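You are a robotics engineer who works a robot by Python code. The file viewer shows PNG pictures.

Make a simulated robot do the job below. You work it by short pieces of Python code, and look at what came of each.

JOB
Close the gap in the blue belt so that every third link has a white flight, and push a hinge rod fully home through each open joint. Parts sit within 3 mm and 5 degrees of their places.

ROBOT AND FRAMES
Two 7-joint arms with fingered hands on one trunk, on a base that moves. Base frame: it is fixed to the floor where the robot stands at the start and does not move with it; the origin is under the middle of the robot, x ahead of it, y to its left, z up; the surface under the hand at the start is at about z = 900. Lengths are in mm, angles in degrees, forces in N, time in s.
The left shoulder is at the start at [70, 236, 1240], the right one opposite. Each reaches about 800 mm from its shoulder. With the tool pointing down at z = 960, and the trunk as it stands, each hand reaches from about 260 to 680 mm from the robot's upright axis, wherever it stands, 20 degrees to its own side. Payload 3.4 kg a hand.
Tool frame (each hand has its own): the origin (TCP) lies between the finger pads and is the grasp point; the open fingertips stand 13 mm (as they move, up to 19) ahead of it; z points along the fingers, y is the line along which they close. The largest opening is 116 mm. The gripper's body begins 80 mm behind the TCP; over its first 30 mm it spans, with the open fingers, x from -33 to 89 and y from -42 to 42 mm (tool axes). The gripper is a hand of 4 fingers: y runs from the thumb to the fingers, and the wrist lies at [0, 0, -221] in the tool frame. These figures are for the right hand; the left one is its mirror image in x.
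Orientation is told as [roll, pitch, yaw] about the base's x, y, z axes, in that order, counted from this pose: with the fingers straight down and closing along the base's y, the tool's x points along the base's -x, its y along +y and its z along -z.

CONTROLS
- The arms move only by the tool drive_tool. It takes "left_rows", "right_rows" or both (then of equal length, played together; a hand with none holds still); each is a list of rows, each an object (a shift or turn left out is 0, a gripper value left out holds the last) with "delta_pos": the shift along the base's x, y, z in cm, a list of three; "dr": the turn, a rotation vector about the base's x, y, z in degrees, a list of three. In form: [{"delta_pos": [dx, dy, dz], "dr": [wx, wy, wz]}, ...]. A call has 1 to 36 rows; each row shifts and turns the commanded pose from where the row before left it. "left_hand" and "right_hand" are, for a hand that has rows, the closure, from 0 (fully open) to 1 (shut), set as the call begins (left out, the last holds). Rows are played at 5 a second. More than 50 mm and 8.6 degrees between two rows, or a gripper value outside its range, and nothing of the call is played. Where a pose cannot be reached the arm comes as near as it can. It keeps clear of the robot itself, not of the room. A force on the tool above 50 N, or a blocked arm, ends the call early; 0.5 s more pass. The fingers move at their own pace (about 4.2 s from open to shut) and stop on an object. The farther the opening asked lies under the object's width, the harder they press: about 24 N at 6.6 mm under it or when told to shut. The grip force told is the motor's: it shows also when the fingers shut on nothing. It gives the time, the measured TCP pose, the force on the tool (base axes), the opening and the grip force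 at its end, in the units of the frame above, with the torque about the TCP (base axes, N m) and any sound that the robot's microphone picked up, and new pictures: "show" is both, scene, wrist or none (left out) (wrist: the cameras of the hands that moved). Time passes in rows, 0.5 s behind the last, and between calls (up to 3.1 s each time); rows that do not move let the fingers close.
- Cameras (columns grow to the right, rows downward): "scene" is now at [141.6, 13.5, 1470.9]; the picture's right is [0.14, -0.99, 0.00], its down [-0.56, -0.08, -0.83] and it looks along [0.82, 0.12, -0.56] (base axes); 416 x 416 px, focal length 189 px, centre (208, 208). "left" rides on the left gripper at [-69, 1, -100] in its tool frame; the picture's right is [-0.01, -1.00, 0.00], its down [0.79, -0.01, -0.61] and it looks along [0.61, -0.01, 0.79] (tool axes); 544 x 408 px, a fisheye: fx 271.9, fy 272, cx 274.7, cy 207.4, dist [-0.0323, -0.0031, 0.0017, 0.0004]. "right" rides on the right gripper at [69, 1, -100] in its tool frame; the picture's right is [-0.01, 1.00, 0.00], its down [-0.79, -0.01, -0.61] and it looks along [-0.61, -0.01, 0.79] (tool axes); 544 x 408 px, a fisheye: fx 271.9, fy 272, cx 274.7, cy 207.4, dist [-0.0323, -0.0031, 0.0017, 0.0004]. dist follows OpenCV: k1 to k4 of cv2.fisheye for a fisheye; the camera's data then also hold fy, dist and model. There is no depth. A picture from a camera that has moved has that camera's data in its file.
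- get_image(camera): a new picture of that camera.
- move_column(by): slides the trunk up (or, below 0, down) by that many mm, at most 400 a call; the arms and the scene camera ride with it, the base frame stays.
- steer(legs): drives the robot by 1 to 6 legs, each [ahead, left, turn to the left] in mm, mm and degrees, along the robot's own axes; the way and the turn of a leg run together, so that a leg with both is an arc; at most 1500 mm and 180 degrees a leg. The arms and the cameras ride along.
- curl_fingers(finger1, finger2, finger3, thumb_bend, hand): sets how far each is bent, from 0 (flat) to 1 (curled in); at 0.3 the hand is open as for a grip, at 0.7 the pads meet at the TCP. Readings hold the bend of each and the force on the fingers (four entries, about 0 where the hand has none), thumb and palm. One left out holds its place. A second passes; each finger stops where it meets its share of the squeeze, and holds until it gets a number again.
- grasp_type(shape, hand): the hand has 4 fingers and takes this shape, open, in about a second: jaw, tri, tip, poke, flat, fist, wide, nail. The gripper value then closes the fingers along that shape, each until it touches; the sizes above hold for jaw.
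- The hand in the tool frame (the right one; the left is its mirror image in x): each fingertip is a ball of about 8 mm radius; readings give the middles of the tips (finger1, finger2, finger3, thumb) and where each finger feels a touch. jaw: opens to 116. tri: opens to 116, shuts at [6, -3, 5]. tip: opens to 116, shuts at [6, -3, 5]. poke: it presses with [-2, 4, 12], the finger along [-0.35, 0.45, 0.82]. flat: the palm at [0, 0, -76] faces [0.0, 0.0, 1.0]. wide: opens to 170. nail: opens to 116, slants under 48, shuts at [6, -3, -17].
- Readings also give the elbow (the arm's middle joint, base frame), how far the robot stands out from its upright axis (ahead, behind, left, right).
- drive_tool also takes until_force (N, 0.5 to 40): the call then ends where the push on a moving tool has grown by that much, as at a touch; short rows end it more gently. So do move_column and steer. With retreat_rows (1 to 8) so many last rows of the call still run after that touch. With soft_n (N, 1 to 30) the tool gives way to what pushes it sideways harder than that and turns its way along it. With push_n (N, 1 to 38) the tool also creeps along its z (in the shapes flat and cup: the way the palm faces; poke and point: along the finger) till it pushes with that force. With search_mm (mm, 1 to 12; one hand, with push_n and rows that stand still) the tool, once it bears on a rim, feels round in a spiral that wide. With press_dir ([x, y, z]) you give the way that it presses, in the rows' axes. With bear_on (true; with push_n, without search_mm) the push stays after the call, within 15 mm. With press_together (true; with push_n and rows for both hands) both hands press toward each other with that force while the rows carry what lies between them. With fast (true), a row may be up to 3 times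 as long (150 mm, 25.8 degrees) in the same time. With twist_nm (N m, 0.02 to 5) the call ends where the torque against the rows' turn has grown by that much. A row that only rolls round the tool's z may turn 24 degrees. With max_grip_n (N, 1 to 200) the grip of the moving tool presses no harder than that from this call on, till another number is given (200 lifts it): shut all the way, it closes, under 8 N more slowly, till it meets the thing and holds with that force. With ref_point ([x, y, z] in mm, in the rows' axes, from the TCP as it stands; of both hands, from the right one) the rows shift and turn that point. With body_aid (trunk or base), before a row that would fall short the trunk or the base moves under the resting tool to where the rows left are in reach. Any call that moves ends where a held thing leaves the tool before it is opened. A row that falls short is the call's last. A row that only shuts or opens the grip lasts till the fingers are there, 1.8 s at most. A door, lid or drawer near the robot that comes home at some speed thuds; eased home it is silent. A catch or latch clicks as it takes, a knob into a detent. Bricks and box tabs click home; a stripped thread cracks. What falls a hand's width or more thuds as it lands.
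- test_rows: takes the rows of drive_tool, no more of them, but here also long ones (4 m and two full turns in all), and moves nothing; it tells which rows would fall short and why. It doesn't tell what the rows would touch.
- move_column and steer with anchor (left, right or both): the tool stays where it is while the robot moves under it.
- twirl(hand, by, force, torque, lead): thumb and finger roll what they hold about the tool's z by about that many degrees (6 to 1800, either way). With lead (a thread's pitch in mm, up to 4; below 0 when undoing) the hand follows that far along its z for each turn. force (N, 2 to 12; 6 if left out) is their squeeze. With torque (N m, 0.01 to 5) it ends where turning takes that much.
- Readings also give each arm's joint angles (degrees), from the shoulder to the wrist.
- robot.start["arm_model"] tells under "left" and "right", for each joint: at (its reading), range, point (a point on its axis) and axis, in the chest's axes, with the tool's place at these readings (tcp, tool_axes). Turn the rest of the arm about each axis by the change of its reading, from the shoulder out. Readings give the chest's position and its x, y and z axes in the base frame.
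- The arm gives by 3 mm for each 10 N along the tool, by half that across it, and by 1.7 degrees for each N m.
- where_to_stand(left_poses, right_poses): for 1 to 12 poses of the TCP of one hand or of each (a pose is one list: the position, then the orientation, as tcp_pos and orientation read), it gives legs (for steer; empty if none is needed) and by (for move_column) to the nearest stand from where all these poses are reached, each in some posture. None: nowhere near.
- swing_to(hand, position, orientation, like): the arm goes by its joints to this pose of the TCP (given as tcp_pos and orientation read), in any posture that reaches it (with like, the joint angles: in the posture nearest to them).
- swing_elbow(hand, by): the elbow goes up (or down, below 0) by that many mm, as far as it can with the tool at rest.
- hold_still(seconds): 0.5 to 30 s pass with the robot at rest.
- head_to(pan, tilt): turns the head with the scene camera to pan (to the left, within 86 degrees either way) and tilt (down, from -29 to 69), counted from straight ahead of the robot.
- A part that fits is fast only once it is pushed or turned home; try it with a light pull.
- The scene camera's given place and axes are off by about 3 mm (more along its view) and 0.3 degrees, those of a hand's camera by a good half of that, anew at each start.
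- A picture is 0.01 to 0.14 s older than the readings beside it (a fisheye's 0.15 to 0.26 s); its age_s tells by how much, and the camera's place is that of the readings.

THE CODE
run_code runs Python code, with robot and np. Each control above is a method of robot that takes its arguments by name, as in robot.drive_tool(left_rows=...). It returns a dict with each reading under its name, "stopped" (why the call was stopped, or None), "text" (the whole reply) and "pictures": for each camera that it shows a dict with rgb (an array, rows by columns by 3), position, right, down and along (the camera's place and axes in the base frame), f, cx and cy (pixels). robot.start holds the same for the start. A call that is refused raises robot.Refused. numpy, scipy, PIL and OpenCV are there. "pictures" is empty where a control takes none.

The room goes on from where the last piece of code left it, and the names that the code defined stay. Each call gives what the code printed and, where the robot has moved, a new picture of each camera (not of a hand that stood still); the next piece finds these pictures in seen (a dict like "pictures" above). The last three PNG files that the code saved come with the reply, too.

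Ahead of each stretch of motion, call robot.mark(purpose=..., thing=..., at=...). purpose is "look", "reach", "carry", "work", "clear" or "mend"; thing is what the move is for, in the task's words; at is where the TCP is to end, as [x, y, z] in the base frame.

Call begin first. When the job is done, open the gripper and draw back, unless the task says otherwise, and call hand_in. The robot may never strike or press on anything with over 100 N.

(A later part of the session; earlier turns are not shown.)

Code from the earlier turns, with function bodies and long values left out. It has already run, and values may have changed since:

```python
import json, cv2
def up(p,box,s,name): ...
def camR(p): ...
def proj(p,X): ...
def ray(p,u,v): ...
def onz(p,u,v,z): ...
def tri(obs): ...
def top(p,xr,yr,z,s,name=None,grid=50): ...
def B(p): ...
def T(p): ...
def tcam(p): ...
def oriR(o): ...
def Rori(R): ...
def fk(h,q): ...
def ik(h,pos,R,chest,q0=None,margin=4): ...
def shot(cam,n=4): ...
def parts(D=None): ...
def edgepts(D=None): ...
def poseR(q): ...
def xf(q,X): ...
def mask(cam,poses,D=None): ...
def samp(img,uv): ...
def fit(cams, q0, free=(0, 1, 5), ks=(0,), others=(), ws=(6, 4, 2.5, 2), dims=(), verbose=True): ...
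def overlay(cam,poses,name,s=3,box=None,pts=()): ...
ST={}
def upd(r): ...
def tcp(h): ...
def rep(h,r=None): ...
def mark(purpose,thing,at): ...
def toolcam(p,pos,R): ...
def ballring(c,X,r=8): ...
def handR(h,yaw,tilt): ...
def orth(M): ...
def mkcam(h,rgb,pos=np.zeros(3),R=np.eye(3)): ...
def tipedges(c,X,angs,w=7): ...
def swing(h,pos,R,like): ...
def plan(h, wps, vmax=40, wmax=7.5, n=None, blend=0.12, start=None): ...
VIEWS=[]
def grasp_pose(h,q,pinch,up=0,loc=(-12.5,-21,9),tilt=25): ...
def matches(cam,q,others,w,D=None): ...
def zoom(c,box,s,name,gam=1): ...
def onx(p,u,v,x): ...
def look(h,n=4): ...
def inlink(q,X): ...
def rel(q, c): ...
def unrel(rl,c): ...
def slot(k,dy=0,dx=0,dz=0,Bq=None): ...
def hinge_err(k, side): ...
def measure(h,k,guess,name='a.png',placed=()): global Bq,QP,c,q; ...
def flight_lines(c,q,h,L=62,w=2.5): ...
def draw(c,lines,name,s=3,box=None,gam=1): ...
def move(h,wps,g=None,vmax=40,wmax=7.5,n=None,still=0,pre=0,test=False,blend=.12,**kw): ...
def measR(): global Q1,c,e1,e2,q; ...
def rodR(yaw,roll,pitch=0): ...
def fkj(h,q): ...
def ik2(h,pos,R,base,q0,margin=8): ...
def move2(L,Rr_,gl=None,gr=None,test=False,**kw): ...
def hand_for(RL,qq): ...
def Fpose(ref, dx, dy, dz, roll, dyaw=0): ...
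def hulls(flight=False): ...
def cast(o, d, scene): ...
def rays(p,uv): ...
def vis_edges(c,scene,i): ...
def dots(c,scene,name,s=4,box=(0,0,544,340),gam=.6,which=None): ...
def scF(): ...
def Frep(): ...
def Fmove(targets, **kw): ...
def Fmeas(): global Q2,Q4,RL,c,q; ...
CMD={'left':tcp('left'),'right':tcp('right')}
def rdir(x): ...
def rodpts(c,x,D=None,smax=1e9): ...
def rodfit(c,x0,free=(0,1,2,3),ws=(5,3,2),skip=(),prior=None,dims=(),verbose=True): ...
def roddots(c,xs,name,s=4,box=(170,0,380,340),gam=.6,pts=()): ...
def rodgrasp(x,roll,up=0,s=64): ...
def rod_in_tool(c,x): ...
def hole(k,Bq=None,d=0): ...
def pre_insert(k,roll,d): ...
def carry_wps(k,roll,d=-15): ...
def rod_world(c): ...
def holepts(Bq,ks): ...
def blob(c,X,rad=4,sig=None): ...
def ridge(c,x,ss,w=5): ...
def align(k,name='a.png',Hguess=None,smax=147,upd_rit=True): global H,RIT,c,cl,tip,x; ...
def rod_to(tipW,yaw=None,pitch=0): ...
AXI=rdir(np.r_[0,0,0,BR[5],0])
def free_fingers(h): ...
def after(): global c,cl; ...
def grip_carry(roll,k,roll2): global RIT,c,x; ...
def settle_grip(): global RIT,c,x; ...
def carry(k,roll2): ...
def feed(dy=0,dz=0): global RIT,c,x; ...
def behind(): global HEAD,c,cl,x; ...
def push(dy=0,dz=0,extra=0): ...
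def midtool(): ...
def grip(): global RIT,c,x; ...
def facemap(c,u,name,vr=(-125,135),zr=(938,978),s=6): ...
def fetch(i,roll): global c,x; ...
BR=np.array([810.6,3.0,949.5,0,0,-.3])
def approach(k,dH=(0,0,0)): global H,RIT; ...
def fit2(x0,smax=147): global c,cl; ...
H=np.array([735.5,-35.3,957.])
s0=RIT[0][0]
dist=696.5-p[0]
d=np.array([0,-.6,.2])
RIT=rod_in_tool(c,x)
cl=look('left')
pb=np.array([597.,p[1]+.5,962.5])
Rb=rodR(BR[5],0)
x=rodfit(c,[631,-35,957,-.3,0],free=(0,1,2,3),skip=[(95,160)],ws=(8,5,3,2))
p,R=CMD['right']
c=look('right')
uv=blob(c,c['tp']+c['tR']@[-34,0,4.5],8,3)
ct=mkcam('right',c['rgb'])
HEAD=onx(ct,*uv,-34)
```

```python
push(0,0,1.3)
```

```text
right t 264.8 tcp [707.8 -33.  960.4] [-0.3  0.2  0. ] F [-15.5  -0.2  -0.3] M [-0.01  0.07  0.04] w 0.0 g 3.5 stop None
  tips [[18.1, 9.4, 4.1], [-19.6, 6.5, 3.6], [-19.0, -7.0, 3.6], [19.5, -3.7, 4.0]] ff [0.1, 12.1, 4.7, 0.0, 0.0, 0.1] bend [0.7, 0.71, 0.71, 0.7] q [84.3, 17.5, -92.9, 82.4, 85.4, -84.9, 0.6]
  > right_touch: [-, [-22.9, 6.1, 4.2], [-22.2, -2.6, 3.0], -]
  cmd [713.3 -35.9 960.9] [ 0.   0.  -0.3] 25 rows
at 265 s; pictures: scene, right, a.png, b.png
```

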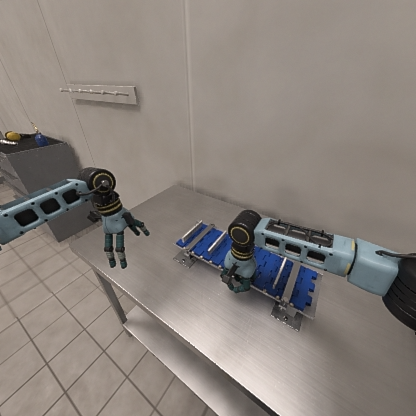

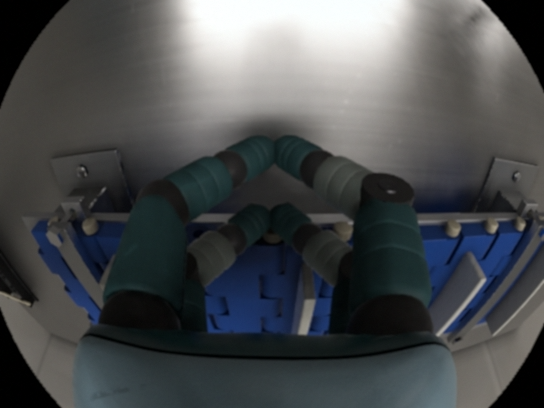

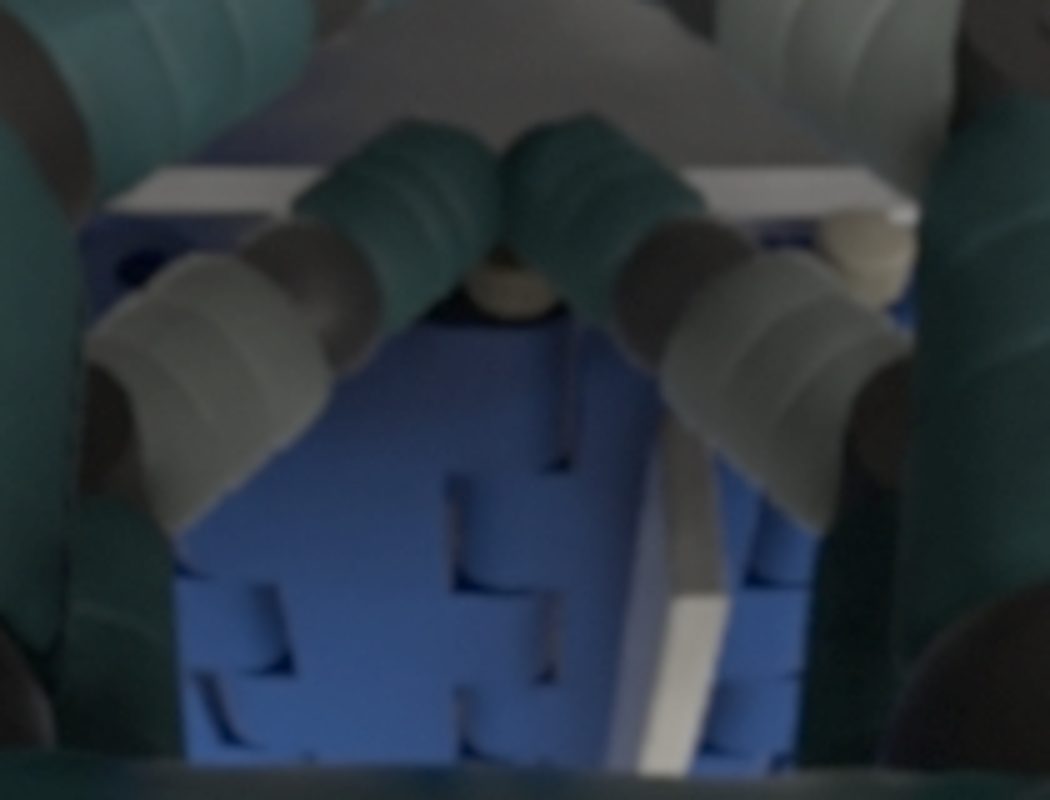

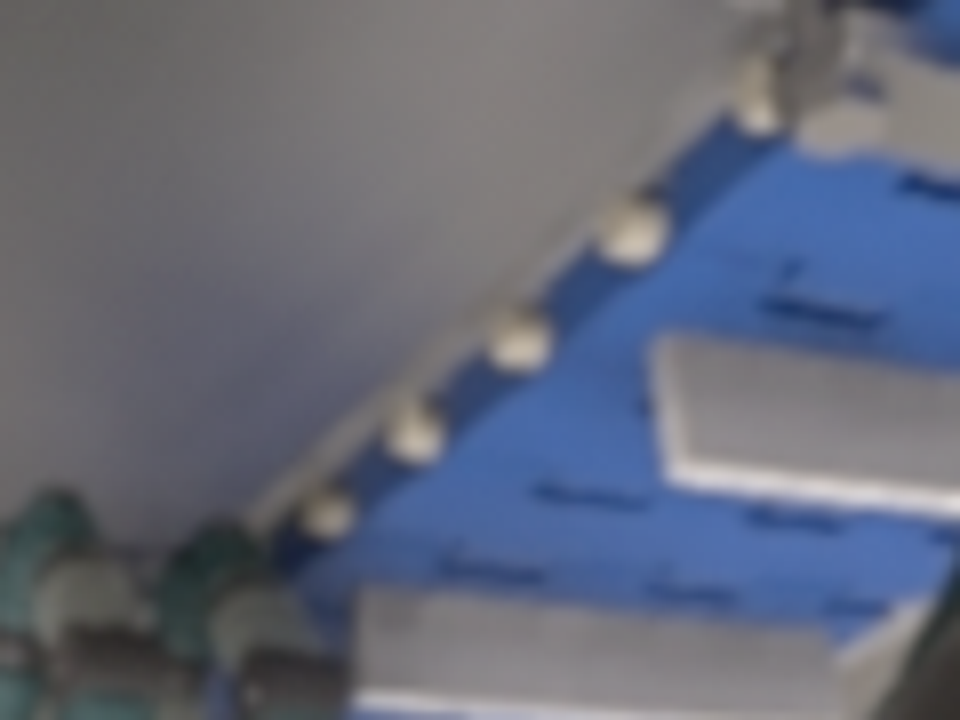

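```python
fetch(4,-25)
```

```text
right t 269.8 tcp [ 952.3 -559.2  947.8] [-24.9   0.   91. ] F [0.3 0.3 0.3] M [-0.01  0.   -0.03] w 15.8 g 0.0 stop None
  tips [[18.9, 16.5, 5.2], [-19.1, 16.0, 4.3], [-18.9, -16.4, 5.4], [19.0, -16.0, 5.5]] ff [0.0, 0.0, 0.0, 0.1, 0.0, 0.0] bend [0.64, 0.64, 0.64, 0.65] q [82.1, 87.3, -97.9, 81.2, 82.4, -50.8, -157.5]
  cmd [ 950.3 -563.3  948.1] [-25.    0.   91.1] 19 rows
rod [ 957.69 -628.26  931.79   91.09    0.  ] {} tip [ 954.76 -474.69  931.79] n 147 ends 5 3 bias 0.16 mad 0.14
[ 1.09  1.28 17.43]
right t 271.0 tcp [ 958.5 -560.6  929.5] [-24.9   0.   91. ] F [ 0.3 -0.3 -0.9] M [0.   0.02 0.01] w 15.8 g 0.0 stop None
  tips [[18.9, 16.5, 5.2], [-19.1, 16.0, 4.3], [-18.9, -16.4, 5.4], [19.0, -16.0, 5.5]] ff [0.0, 0.0, 0.0, 0.0, 0.1, 0.0] bend [0.64, 0.64, 0.64, 0.65] q [80.2, 85.0, -98.8, 77.9, 83.7, -48.0, -158.2]
  cmd [ 958.  -563.1  931.6] [-25.    0.   91.1] 4 rows
rod [ 960.22 -630.32  930.31   91.11    0.  ] {} tip [ 957.26 -476.75  930.31] n 146 ends 5 3 bias 0.14 mad 0.14
rod middle in tool [ 3.21 -0.32  1.51]
at 271 s; pictures: scene, right, left, a.png
```

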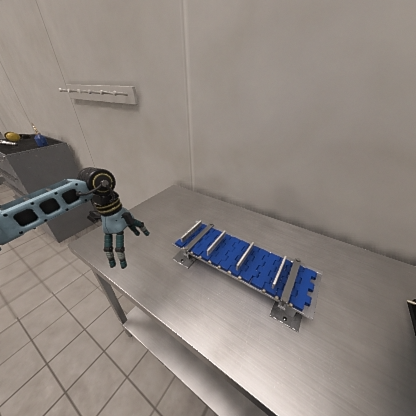

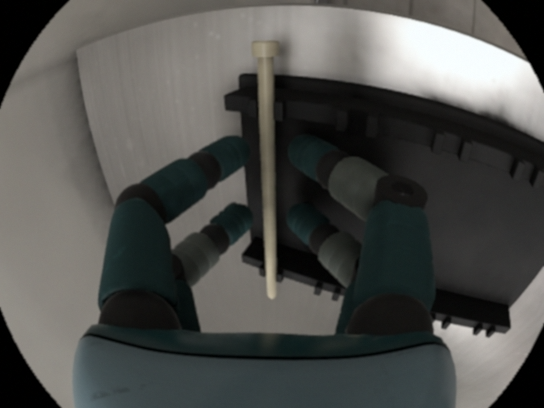

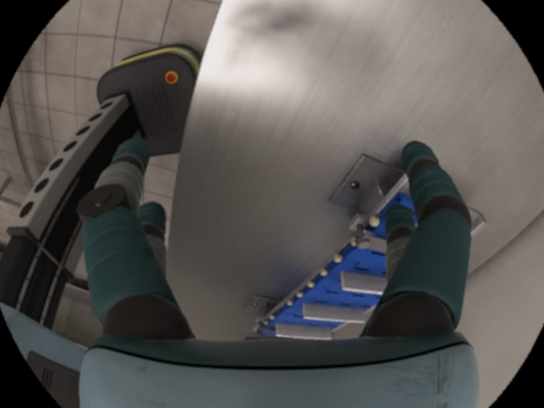

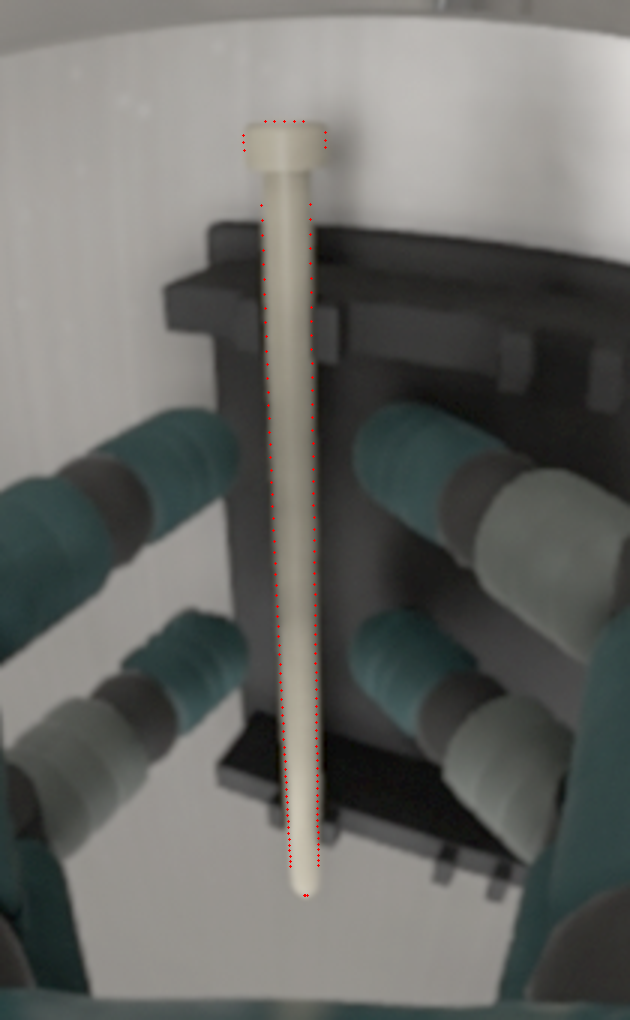

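```python
m=midtool(); p,R=CMD['right']; d=np.array([0,m[1]-.2,m[2]-3.9])
move('right',[(p+R@d,R)],still=1); c=look('right',8); x=rodfit(c,x); print(midtool())
x5=rodfit(c,x,free=(0,1,2,3,4)); print([ (c['tR'].T@(x5[:3]+rdir(x5)*s-c['tp'])).round(2) for s in (48,86)])
```

```text
right t 271.7 tcp [ 957.5 -560.4  933.2] [-24.8   0.   91. ] F [0.1 0.7 0.2] M [0.   0.01 0.01] w 15.8 g 0.1 stop None
  tips [[18.9, 16.5, 5.2], [-19.1, 16.0, 4.3], [-18.9, -16.4, 5.4], [19.0, -16.0, 5.5]] ff [0.0, 0.0, 0.0, 0.0, 0.1, 0.0] bend [0.64, 0.64, 0.64, 0.65] q [80.3, 85.2, -98.5, 78.3, 83.4, -48.5, -158.1]
  cmd [ 957.5 -563.2  933.9] [-25.    0.   91.1] 2 rows
rod [ 959.01 -630.25  932.9    91.02    0.  ] {} tip [ 956.27 -476.67  932.9 ] n 146 ends 5 3 bias 0.12 mad 0.13
[3.11 0.11 1.09]
rod [ 959.82 -630.2   931.34   91.32    0.56] {} tip [ 956.27 -476.65  932.83] n 146 ends 5 3 bias 0.19 mad 0.21
[array([19.08,  0.07,  2.32]), array([-18.91,   0.11,   1.89])]
at 272 s; pictures: scene
```

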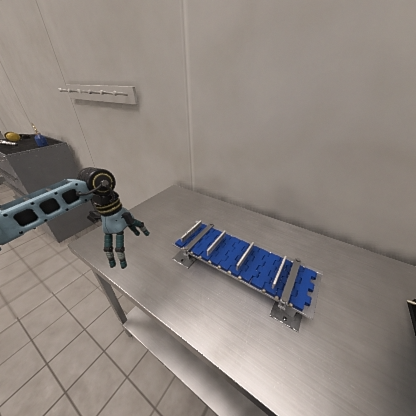

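```python
a,b=VIEWS[-2],VIEWS[-1]
ga,gb=[cv2.cvtColor(v['rgb'],cv2.COLOR_RGB2GRAY) for v in(a,b)]
pts=np.array([[266,42],[272,297],[226,97],[79,49],[478,328],[440,140],[345,120],[244,258]],np.float32)[:,None]
q,st,_=cv2.calcOpticalFlowPyrLK(ga,gb,pts,None,winSize=(15,15),maxLevel=1); print((q-pts)[:,0].round(2))
# earlier grips for comparison: head and tip rows in the picture
for i,v in enumerate(VIEWS):
    if v['h']=='right' and v['tp'][1]<-500 and v['tp'][2]<940:
        x0=np.r_[v['tp']+v['tR']@[64,0,3.5],91.1,0]
        try:
            xx=rodfit(v,x0,ws=(8,5,3,2),skip=[(36,56),(74,94)],verbose=False); o,aa=rod_in_tool(v,xx); print(i,v['tp'].round(1),v['read'][0].round(1),Rori(v['tR']).round(0),'rod',o.round(2),'tips y',v['tips'][:,1].round(1),'z',v['tips'][:,2].round(1))
        except Exception as e: print(i,e)
```

```text
[[2.17 0.43]
 [0.69 0.62]
 [1.   0.37]
 [0.43 0.06]
 [0.39 0.39]
 [0.64 0.5 ]
 [0.36 2.69]
 [0.73 0.33]]
43 [ 813.3 -566.1  932. ] [ 814.  -566.5  932.9] [-8. -0. 91.] rod [63.61 -0.39  2.82] tips y [ 7.4  8.4 -7.6 -8. ] z [3.4 4.2 3.4 4.4]
60 [ 850.1 -564.4  935.1] [ 849.  -563.9  939.4] [-10.   0.  91.] rod [65.19 -0.19  9.63] tips y [ 3.9  4.3 -3.9 -4.6] z [1.3 1.4 1.8 2. ]
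61 [ 850.6 -564.4  932.2] [ 851.9 -566.1  931.9] [-10.   0.  91.] rod [64.27  0.09  4.17] tips y [ 16.4  16.1 -14.8 -16.7] z [4.7 4.6 4.6 5.5]
62 [ 850.7 -564.4  930.9] [ 851.8 -564.4  932. ] [-10.   0.  91.] rod [65.55  1.91 -9.41] tips y [ 3.9  4.  -2.9 -3.7] z [3.  1.1 2.4 3.2]
63 [ 850.4 -564.4  932.9] [ 850.9 -565.4  933.9] [-10.   0.  91.] rod [66.5   1.1   2.75] tips y [ 14.9  15.2 -14.8 -14.9] z [6.  5.8 5.6 5.2]
64 [ 849.8 -564.4  933.4] [ 850.5 -565.2  933.7] [-10.  -0.  91.] rod [66.61  0.27  3.06] tips y [ 8.7 10.2 -7.7 -8.8] z [3.5 4.4 4.  4.5]
74 [ 885.9 -563.1  937.2] [ 885.7 -564.8  937.6] [-14.  -0.  91.] rod [65.22  0.27  8.49] tips y [ 15.6  16.6 -15.5 -15.4] z [4.9 4.7 4.6 3.6]
75 [ 887.1 -563.1  932.3] [ 887.  -563.   933.8] [-14.  -0.  91.] rod [65.75  0.72  4.09] tips y [ 15.6  16.6 -15.5 -15.4] z [4.9 4.7 4.6 3.6]
76 [ 887.1 -563.1  932.3] [ 886.5 -563.1  933.8] [-14.  -0.  91.] rod [65.55 -0.69  2.39] tips y [ 8.5  8.6 -9.1 -8.9] z [5.3 3.4 3.3 4.1]
86 [ 922.4 -563.9  931.7] [ 921.4 -565.   933.2] [-19.   0.  91.] rod [63.79 -0.2   3.92] tips y [ 17.3  16.3 -18.1 -15.8] z [4.9 5.  4.8 4.2]
87 [ 922.4 -563.9  931.7] [ 921.4 -564.9  933.3] [-19.   0.  91.] rod [63.34 -0.02  2.68] tips y [ 9.   8.9 -7.8 -8.2] z [5.3 5.4 5.1 4.4]
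124 [ 958.  -563.1  931.6] [ 958.5 -560.6  929.5] [-25.   0.  91.] rod [67.22 -0.43  1.46] tips y [ 16.5  16.  -16.4 -16. ] z [5.2 4.3 5.4 5.5]
125 [ 957.5 -563.2  933.9] [ 957.5 -560.4  933.2] [-25.   0.  91.] rod [67.09  0.07  1.11] tips y [ 16.5  16.  -16.4 -16. ] z [5.2 4.3 5.4 5.5]
at 272 s; pictures: none, as the robot has not moved
```

```python
upd(robot.hold_still(seconds=.5)); rep('right'); c=look('right',8); x=rodfit(c,x); print(midtool())
```

```text
right t 272.2 tcp [ 957.5 -560.4  933.3] [-24.9   0.   91. ] F [-0.4  0.2  0. ] M [-0.01 -0.01 -0.01] w 15.8 g 0.1 stop None
  tips [[18.9, 16.5, 5.2], [-19.1, 16.0, 4.3], [-18.9, -16.4, 5.4], [19.0, -16.0, 5.5]] ff [0.0, 0.1, 0.1, 0.0, 0.0, 0.0] bend [0.64, 0.64, 0.64, 0.65] q [80.3, 85.2, -98.5, 78.3, 83.4, -48.5, -158.1]
rod [ 959.41 -630.39  931.39   91.06    0.  ] {} tip [ 956.56 -476.82  931.39] n 147 ends 5 3 bias 0.22 mad 0.23
[3.26 0.44 2.6 ]
at 272 s; pictures: scene
```

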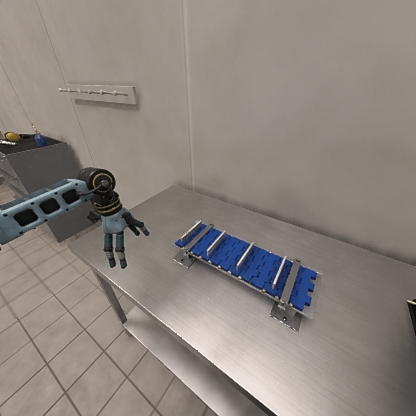

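```python
x5=rodfit(c,x,free=(0,1,2,3,4)); print([ (c['tR'].T@(x5[:3]+rdir(x5)*s-c['tp'])).round(2) for s in (48,86)])
p,R=CMD['right']
move('right',[(p+R@[0,0,-1.3],R)],still=3); c=look('right',8); x=rodfit(c,x); print(midtool())
x5=rodfit(c,x,free=(0,1,2,3,4)); print([ (c['tR'].T@(x5[:3]+rdir(x5)*s-c['tp'])).round(2) for s in (48,86)])
```

```text
rod [ 961.01 -630.31  928.21   91.66    1.17] {} tip [ 956.56 -476.8   931.35] n 147 ends 5 3 bias 0.35 mad 0.15
[array([19.22,  0.35,  5.07]), array([-18.77,   0.42,   4.18])]
right t 273.1 tcp [ 958.2 -559.6  933.2] [-24.9   0.   91. ] F [ 0.   0.1 -1.2] M [0.01 0.01 0.03] w 15.8 g 0.1 stop None
  tips [[18.9, 16.5, 5.2], [-19.1, 16.0, 4.3], [-18.9, -16.4, 5.4], [19.0, -16.0, 5.5]] ff [0.0, 0.0, 0.0, 0.0, 0.0, 0.1] bend [0.64, 0.64, 0.64, 0.65] q [80.4, 85.3, -98.4, 78.4, 83.4, -48.6, -158.0]
  cmd [ 956.9 -563.2  935.1] [-25.    0.   91.1] 4 rows
rod [ 958.96 -630.48  931.8    91.04    0.  ] {} tip [ 956.16 -476.91  931.8 ] n 147 ends 5 3 bias 0.17 mad 0.09
[3.35 0.65 3.35]
rod [ 959.95 -630.42  929.78   91.41    0.74] {} tip [ 956.18 -476.88  931.78] n 146 ends 5 3 bias 0.27 mad 0.18
[array([19.31,  0.6 ,  4.91]), array([-18.69,   0.64,   4.35])]
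at 273 s; pictures: scene
```

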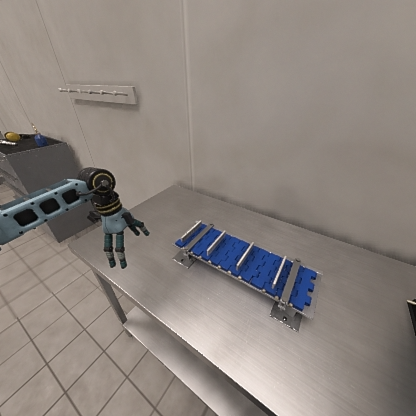

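```python
grip(); roddots(c,[x],'a.png',3)
```

```text
right t 275.3 tcp [ 958.2 -559.7  933.1] [-24.9   0.   91. ] F [-0.7 -0.6  0.7] M [-0.01  0.02  0.06] w 1.6 g 6.1 stop None
  tips [[19.6, 9.0, 5.3], [-18.9, 8.8, 5.1], [-18.7, -9.1, 5.0], [19.3, -8.8, 4.3]] ff [6.3, 6.5, 5.4, 0.1, 6.9, 0.1] bend [0.7, 0.7, 0.7, 0.69] q [80.4, 85.3, -98.4, 78.4, 83.4, -48.6, -158.1]
  > right_touch: [[19.8, 2.9, 3.9], [-18.9, 3.2, 5.0], [-19.4, -2.3, 4.9], [18.2, -2.9, 5.4]]
  cmd [ 956.9 -563.2  935.1] [-25.    0.   91.1] 6 rows
rod [ 959.54 -630.34  932.06   90.95    0.  ] {} tip [ 956.98 -476.76  932.06] n 110 ends 5 3 bias 0.20 mad 0.12
(array([67.21, -0.03,  3.38]), array([-1., -0.,  0.]))
at 275 s; pictures: scene, right, a.png
```

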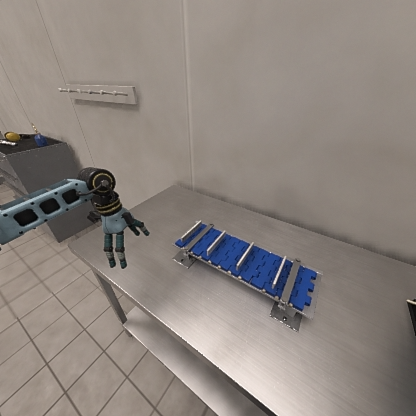

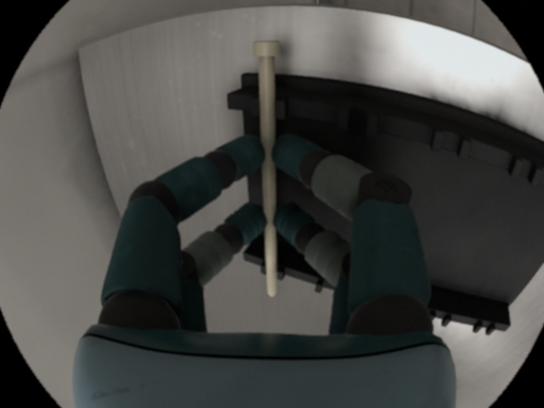

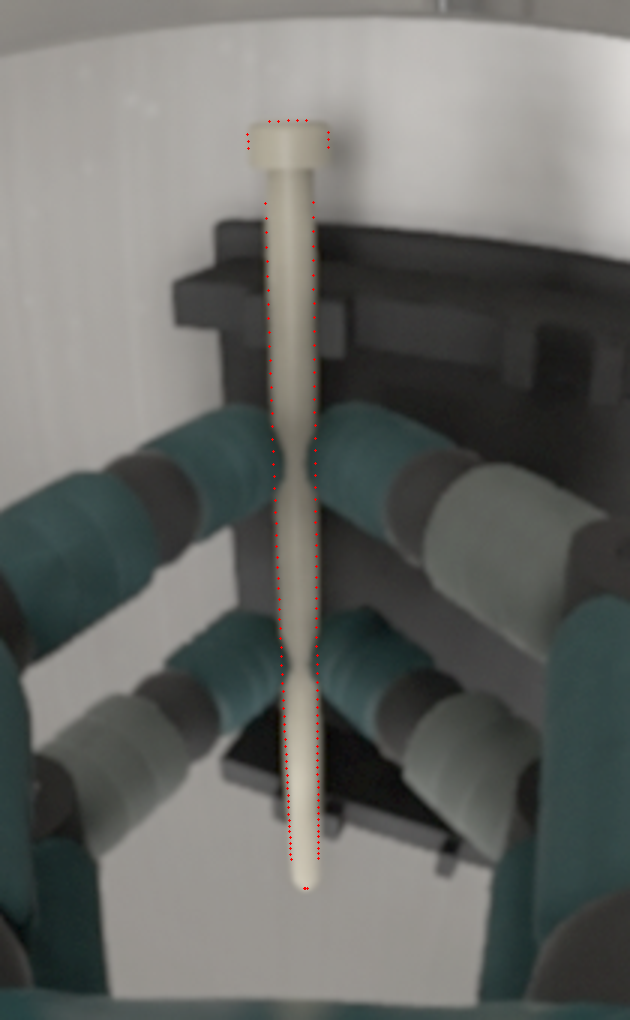

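```python
for i,v in enumerate(VIEWS[43:62],43):
    if v['h']=='right': print(i,v['tp'].round(1),Rori(v['tR']).round(1))
s=shot('scene'); zoom(s,(160,200,340,340),6,'a.png',.8)
for X in ([735,3+38*3.5,975],[735,3-38*3.5,975],[735,3-38*2,957],[735,3+38*2,957]): print(((proj(s,np.array(X,float))+.5-[160,200])*6).round())
```

```text
43 [ 813.3 -566.1  932. ] [-8.2 -0.1 91.4]
44 [630.5  80.5 960.2] [ 7.8 -0.2 -0.1]
46 [630.5  80.5 960.2] [ 7.8 -0.2 -0.1]
48 [642.   81.2 960.2] [ 7.7 -0.1  0.2]
50 [704.   81.3 959.6] [ 7.7 -0.1  0.2]
52 [704.   81.3 959.6] [ 7.7 -0.2  0.2]
53 [606.9  81.9 959.6] [ 7.9 -0.1  0.2]
55 [708.9  80.4 959.6] [7.8 0.  0.3]
57 [712.9  80.4 959.6] [7.8 0.2 0.5]
58 [ 845.3 -565.5  953.6] [-9.8 -0.1 91.1]
60 [ 850.1 -564.4  935.1] [-10.   0.  91.]
61 [ 850.6 -564.4  932.2] [-9.8  0.  91.1]
[228. 318.]
[684. 554.]
[564. 516.]
[310. 382.]
at 275 s; pictures: a.png
```

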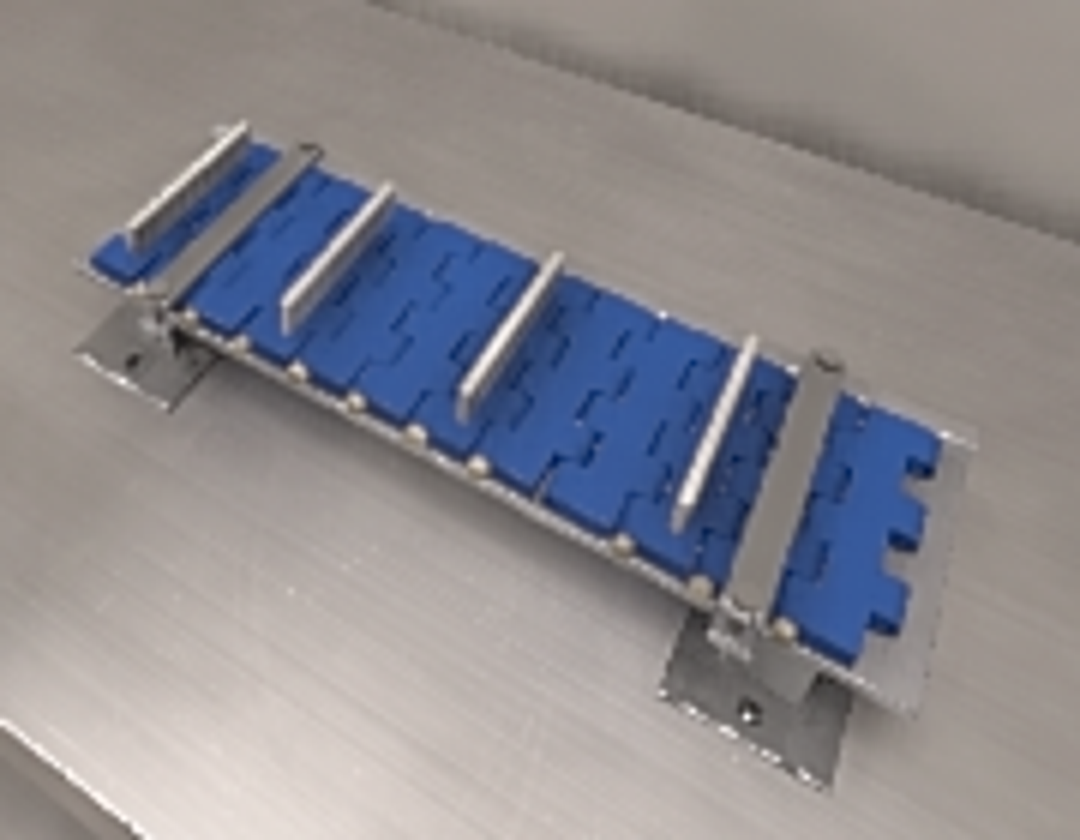

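```python
wps=carry_wps(-2,0,-14); rows,_=plan('right',wps,45,7.5,None,.04); t=robot.test_rows(right_rows=rows)['text']; assert t.startswith('every row'),t
mark('carry','hinge rod',wps[-1][0])
move('right',wps,vmax=45,blend=.04,still=3)
align(-2)
```

```text
right t 281.1 tcp [634.6 -71.9 957.5] [-0.2 -0.  -0.3] F [ 0.1 -0.5 -0.2] M [-0.01  0.03  0.01] w 1.1 g 6.2 stop None
  tips [[19.6, 9.0, 5.3], [-18.9, 8.8, 5.1], [-19.1, -8.9, 3.5], [19.4, -9.5, 4.9]] ff [5.9, 5.7, 5.9, 0.0, 5.8, 0.1] bend [0.7, 0.69, 0.7, 0.7] q [86.7, 24.5, -96.7, 105.2, 84.8, -83.2, 16.7]
  > right_touch: [[19.2, 3.0, 3.9], [-19.7, 2.5, 4.3], [-19.1, -2.9, 4.3], [18.8, -3.2, 4.5]]
  cmd [634.8 -71.9 959.9] [ 0.   0.  -0.3] 23 rows
hole [736.02 -73.86 959.11] res [array([ 0.2, -1.4]), array([0.3, 0.5])] shift [ 1.07 -0.29  1.79] 
rod [567.56 -71.71 955.66  -0.32   0.  ] n 23 mad 0.02 (from hand only: z tip 956.5) 
tip-hole [-14.87   1.29  -3.44] line at face [ 0.    1.21 -3.44]
at 281 s; pictures: scene, right, a.png
```

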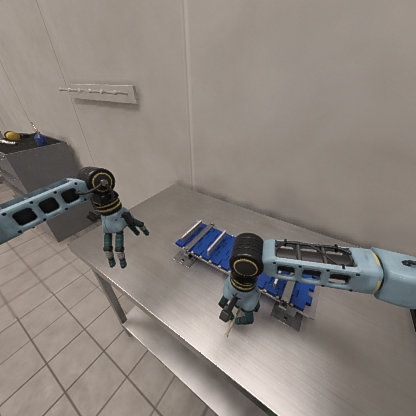

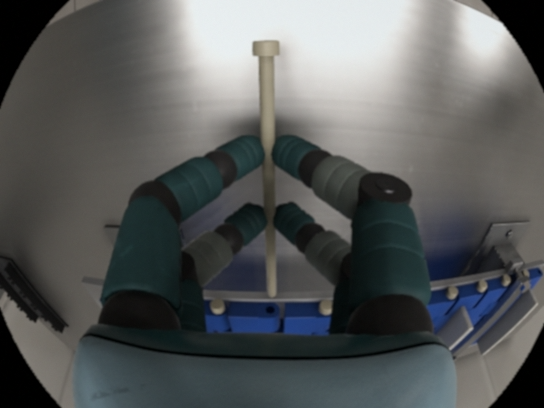

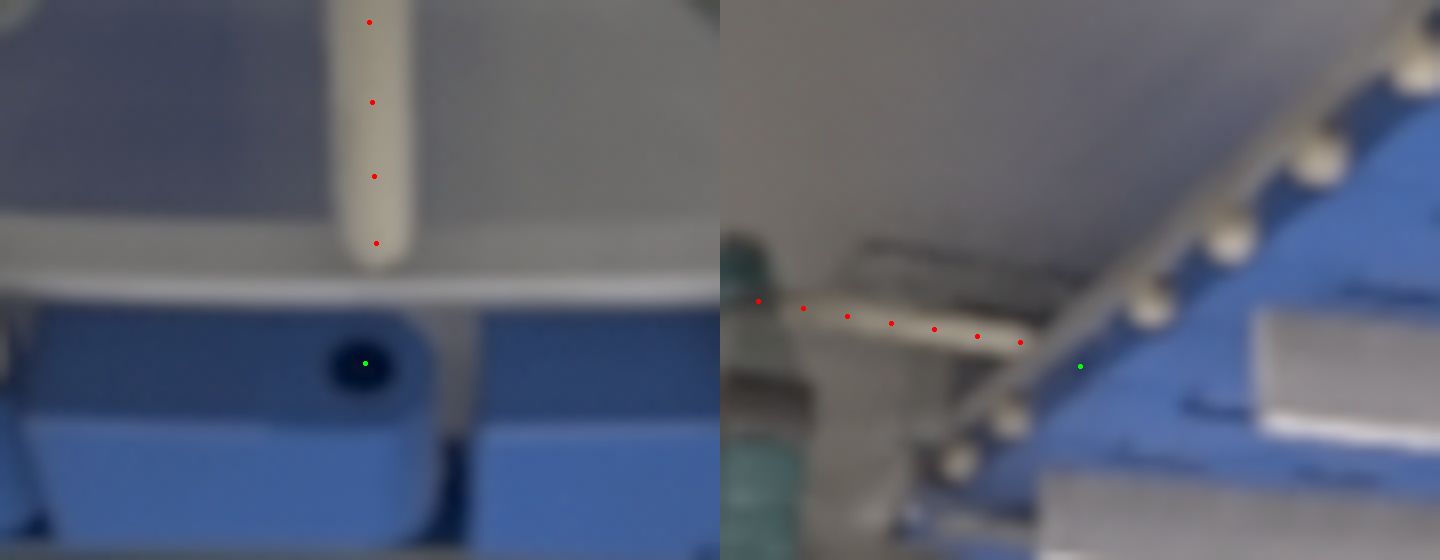

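```python
c=look('right',10)
facemap(c,735.7,'a.png'); zoom(c,(200,285,345,338),9,'b.png',.7)
old=[v for v in VIEWS if v['h']=='right' and abs(v['tp'][0]-635.4)<.2 and abs(v['tp'][2]-949)<.2][-1]
facemap(old,735.7,'c.png')
```

```text
at 281 s; pictures: a.png, b.png, c.png
```

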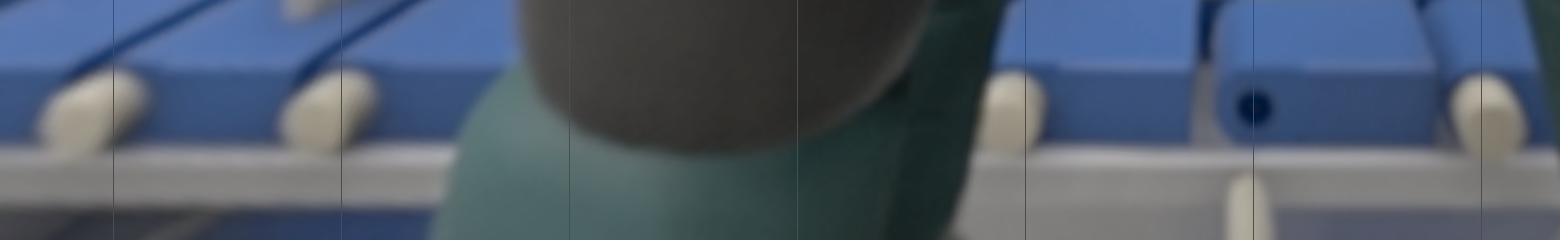

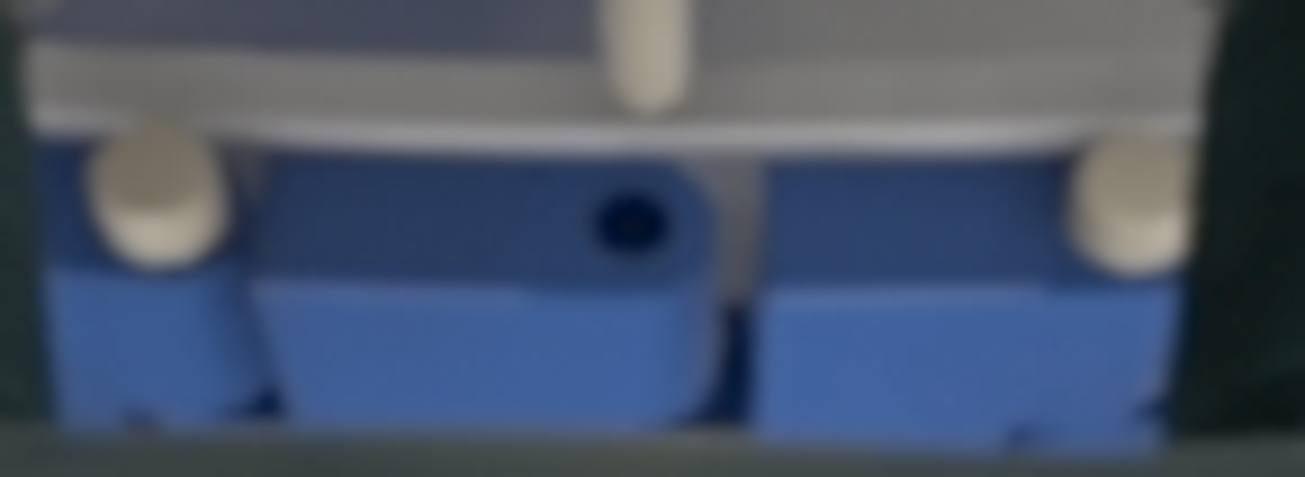

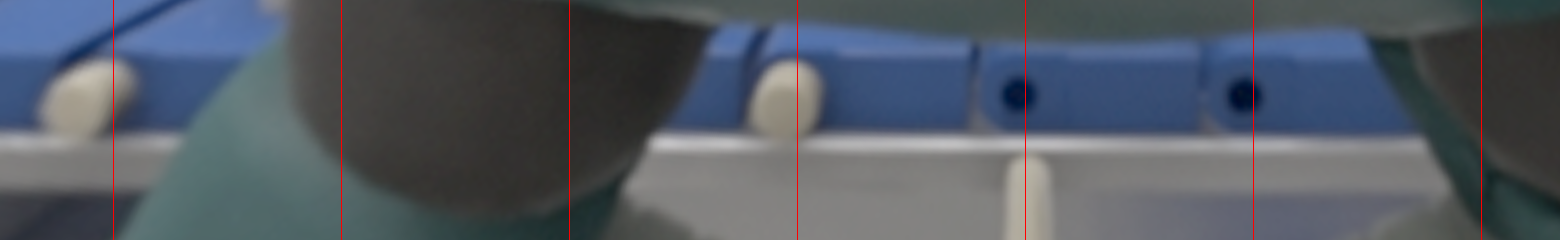

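```python
RIT=rod_in_tool(c,x); Ht=H+[0,-.1,-.2]
move('right',[rod_to(Ht-AXI*11,pitch=0),rod_to(Ht-AXI*8.5,pitch=0)],vmax=4,blend=.02,still=3)
align(-2,Hguess=H)
```

```text
right t 282.4 tcp [642.1 -72.4 960.6] [-0.2 -0.  -0.3] F [-0.2 -0.5  0.1] M [0.02 0.03 0.  ] w 1.1 g 6.0 stop None
  tips [[19.6, 9.0, 5.3], [-18.9, 8.8, 5.1], [-19.1, -8.9, 3.5], [19.4, -9.5, 4.9]] ff [5.8, 5.8, 5.8, 0.0, 5.7, 0.0] bend [0.7, 0.69, 0.7, 0.7] q [86.9, 25.0, -96.3, 104.6, 85.3, -83.5, 15.6]
  > right_touch: [[18.9, 2.8, 4.6], [-19.0, 3.2, 4.8], [-18.9, -2.9, 4.0], [19.2, -3.1, 5.4]]
  cmd [641.2 -73.3 963.2] [ 0.   0.  -0.3] 6 rows
hole [736.8  -72.9  958.86] res [array([ 0.2, -1.3]), array([0.2, 0.5])] shift [ 1.02 -0.22  1.59] 
rod [573.96 -73.14 958.45  -0.31   0.02] n 23 mad 0.01 (from hand only: z tip 958.9) 
tip-hole [-9.24 -1.08 -0.36] line at face [ 0.   -1.13 -0.35]
at 282 s; pictures: scene, right, a.png
```

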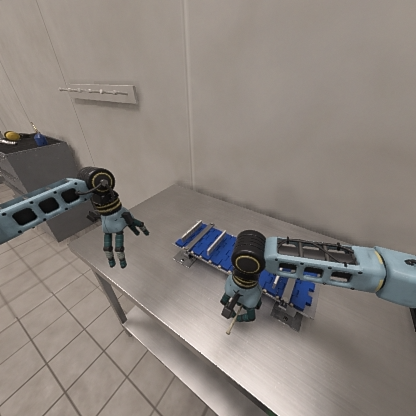

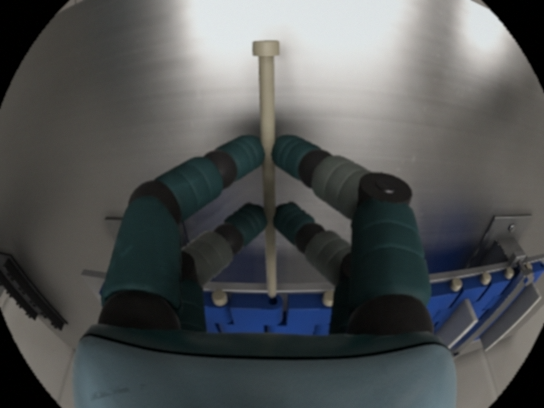

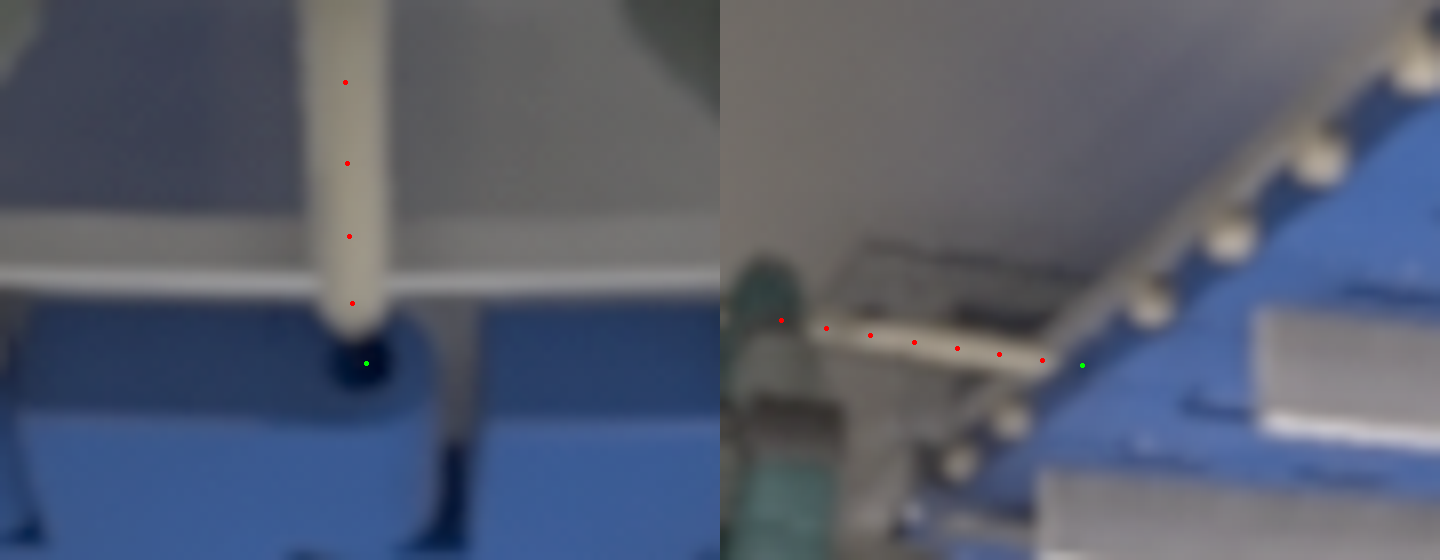

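```python
H=np.array([735.3,-73.3,957.])
try: feed(.9,.1)
finally:
    cl=look('left'); zoom(cl,(200,255,330,335),8,'b.png',.7); zoom(c,(170,180,380,340),5,'a.png',.7)
```

```text
right t 285.6 tcp [703.8 -69.6 960.2] [-0.4  0.  -0.3] F [-0.3 -0.9  0.7] M [-0.   -0.02 -0.05] w 1.1 g 5.6 stop None
  tips [[19.6, 9.0, 5.3], [-19.0, 7.2, 5.2], [-19.1, -8.9, 3.5], [19.4, -9.5, 4.9]] ff [5.6, 5.3, 6.5, 0.0, 5.8, 0.0] bend [0.7, 0.7, 0.69, 0.7] q [86.4, 25.4, -95.0, 93.3, 86.3, -83.8, 3.8]
  > right_touch: [[19.5, 3.5, 4.5], [-17.6, 1.7, 5.0], [-19.2, -3.4, 3.2], [19.1, -2.3, 4.2]]
  cmd [703.  -72.7 963.3] [ 0.   0.  -0.3] 14 rows
rod [635.84 -72.06 958.55  -0.9    0.02] {} tip [789.42 -74.46 958.6 ] n 56 ends 5 0 bias 0.09 mad 0.13
slid -0.05368107150847834
at 286 s; pictures: scene, right, c.png, b.png, a.png
```

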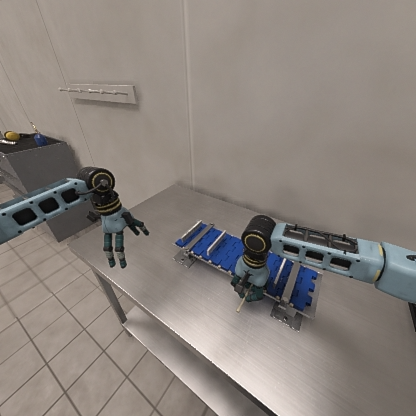

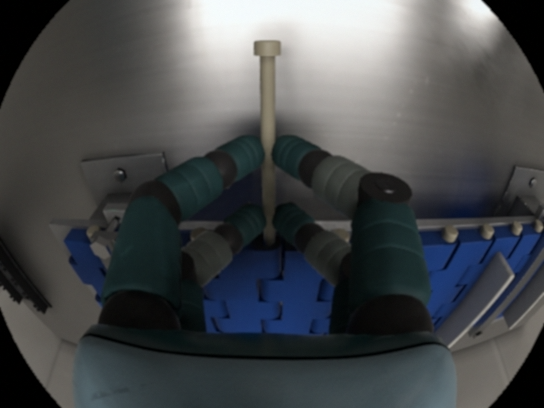

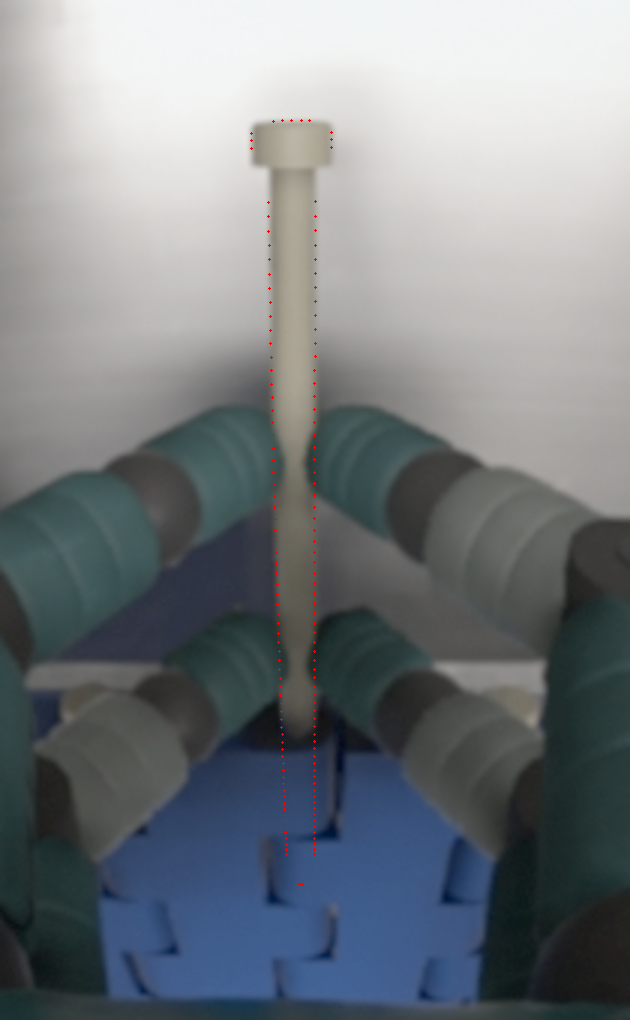

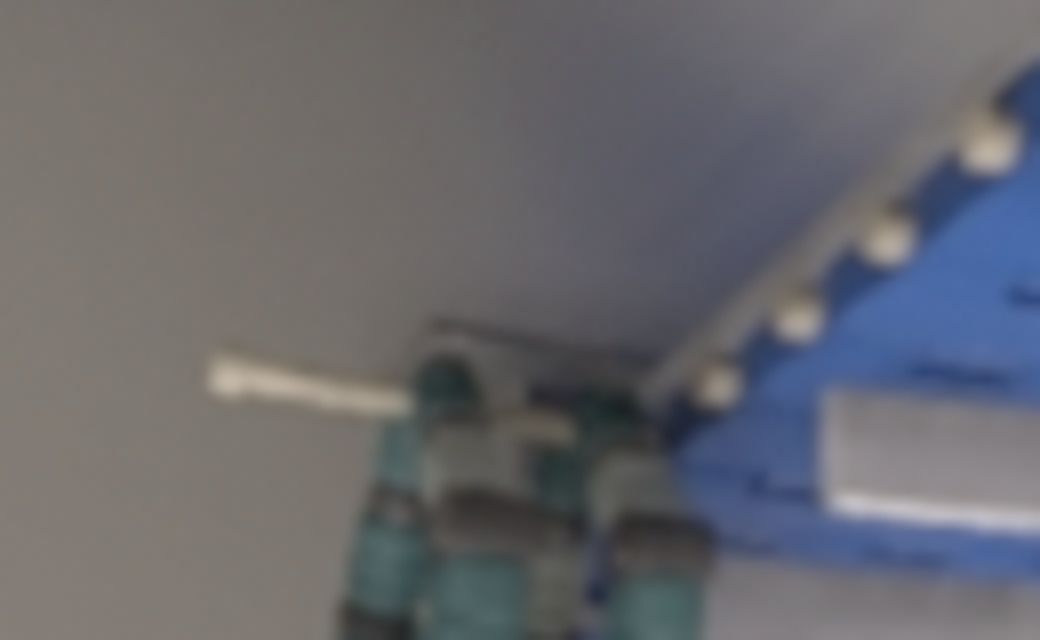

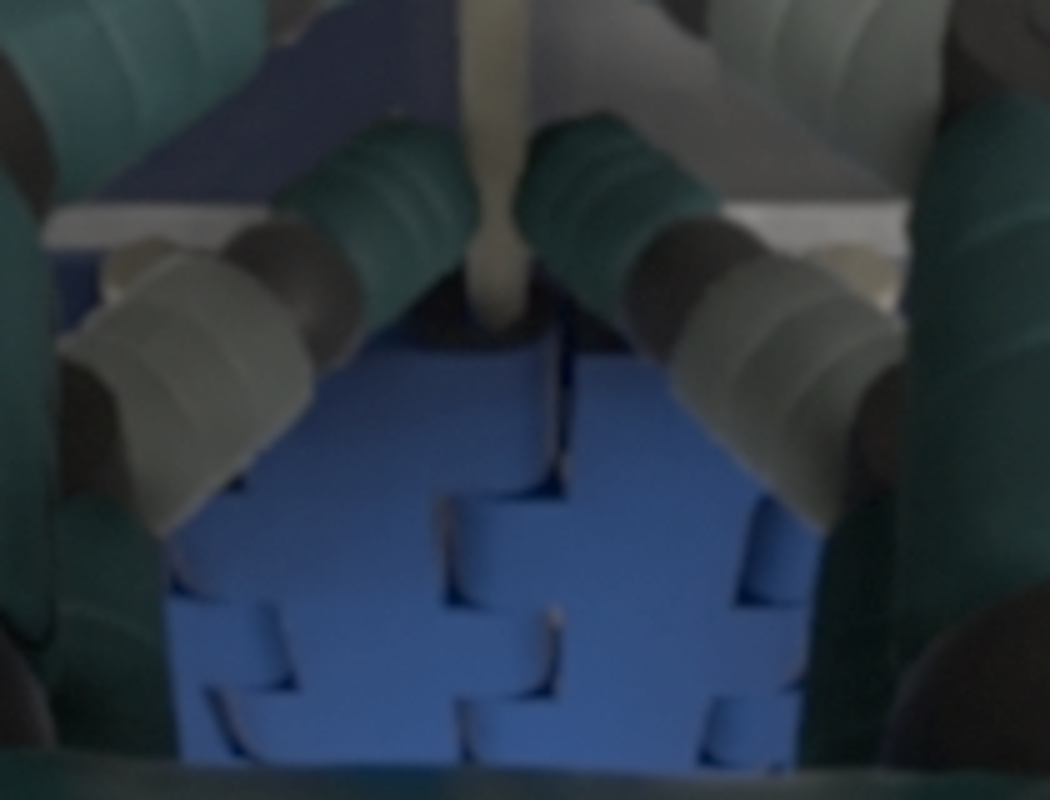

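```python
p,R=CMD['right']; mark('reach','hinge rod head',p-AXI*(RIT[0][0]+33))
behind()
x=rodfit(c,x,free=(0,1,2,3),skip=[(95,160)],ws=(8,5,3,2)); print(rod_in_tool(c,x))
```

```text
right t 286.7 tcp [704.2 -69.2 960. ] [-0.2 -0.  -0.3] F [-0.1 -0.2  0.5] M [ 0.01 -0.02  0.  ] w 19.9 g 0.0 stop None
  tips [[19.4, 17.2, 4.7], [-19.4, 19.1, 5.2], [-19.1, -17.8, 4.8], [18.5, -19.2, 4.7]] ff [0.1, 0.1, 0.0, 0.0, 0.0, 0.0] bend [0.63, 0.63, 0.63, 0.63] q [86.4, 25.4, -95.0, 93.2, 86.2, -83.7, 3.7]
  cmd [703.  -72.7 963.3] [ 0.   0.  -0.3] 1 rows
right t 288.2 tcp [604.7 -70.4 962.8] [-0.2 -0.1 -0.3] F [ 0.1  0.3 -0.4] M [-0.01  0.02  0.01] w 19.9 g 0.2 stop None
  tips [[19.4, 17.2, 4.7], [-19.4, 19.1, 5.2], [-19.1, -17.8, 4.8], [18.5, -19.2, 4.7]] ff [0.0, 0.1, 0.1, 0.0, 0.0, 0.0] bend [0.63, 0.62, 0.63, 0.63] q [85.8, 22.7, -95.8, 109.1, 83.7, -84.4, 22.4]
  cmd [602.8 -72.2 963.3] [ 0.   0.  -0.3] 5 rows
right t 289.7 tcp [605.1 -70.3 962.9] [-0.2 -0.  -0.3] F [ 0.6 -0.1 -0.8] M [0.   0.   0.03] w 0.0 g 3.2 stop None
  tips [[18.4, 7.0, 5.1], [-19.4, 4.8, 5.3], [-19.3, -6.6, 5.1], [19.1, -5.6, 5.6]] ff [0.0, 0.1, 0.0, 0.1, 0.0, 0.1] bend [0.7, 0.71, 0.7, 0.7] q [85.8, 22.7, -95.8, 109.0, 83.8, -84.4, 22.3]
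  cmd [602.8 -72.2 963.3] [ 0.   0.  -0.3] 1 rows
head in tool [-32.    -0.78   6.61]
Traceback (most recent call last):
  File "code133", line 3, in <module>
    x=rodfit(c,x,free=(0,1,2,3),skip=[(95,160)],ws=(8,5,3,2)); print(rod_in_tool(c,x))
  File "code72", line 34, in rodfit
    s=least_squares(f,np.r_[x[free],[D[k] for k in dims],0],loss='soft_l1',f_scale=.4); x,D=un(s.x)
  File "code72", line 33, in f
    xx,DD=un(z); return np.r_[((rodpts(c,xx,DD)[0][I]-Tg)*n[I]).sum(1)+z[-1],z[-1]*2,(xx-x00)*pr]
                                ~~~~~~~~~~~~~~~~~~^^^
IndexError: arrays used as indices must be of integer (or boolean) type
at 290 s; pictures: scene, right, a.png
```

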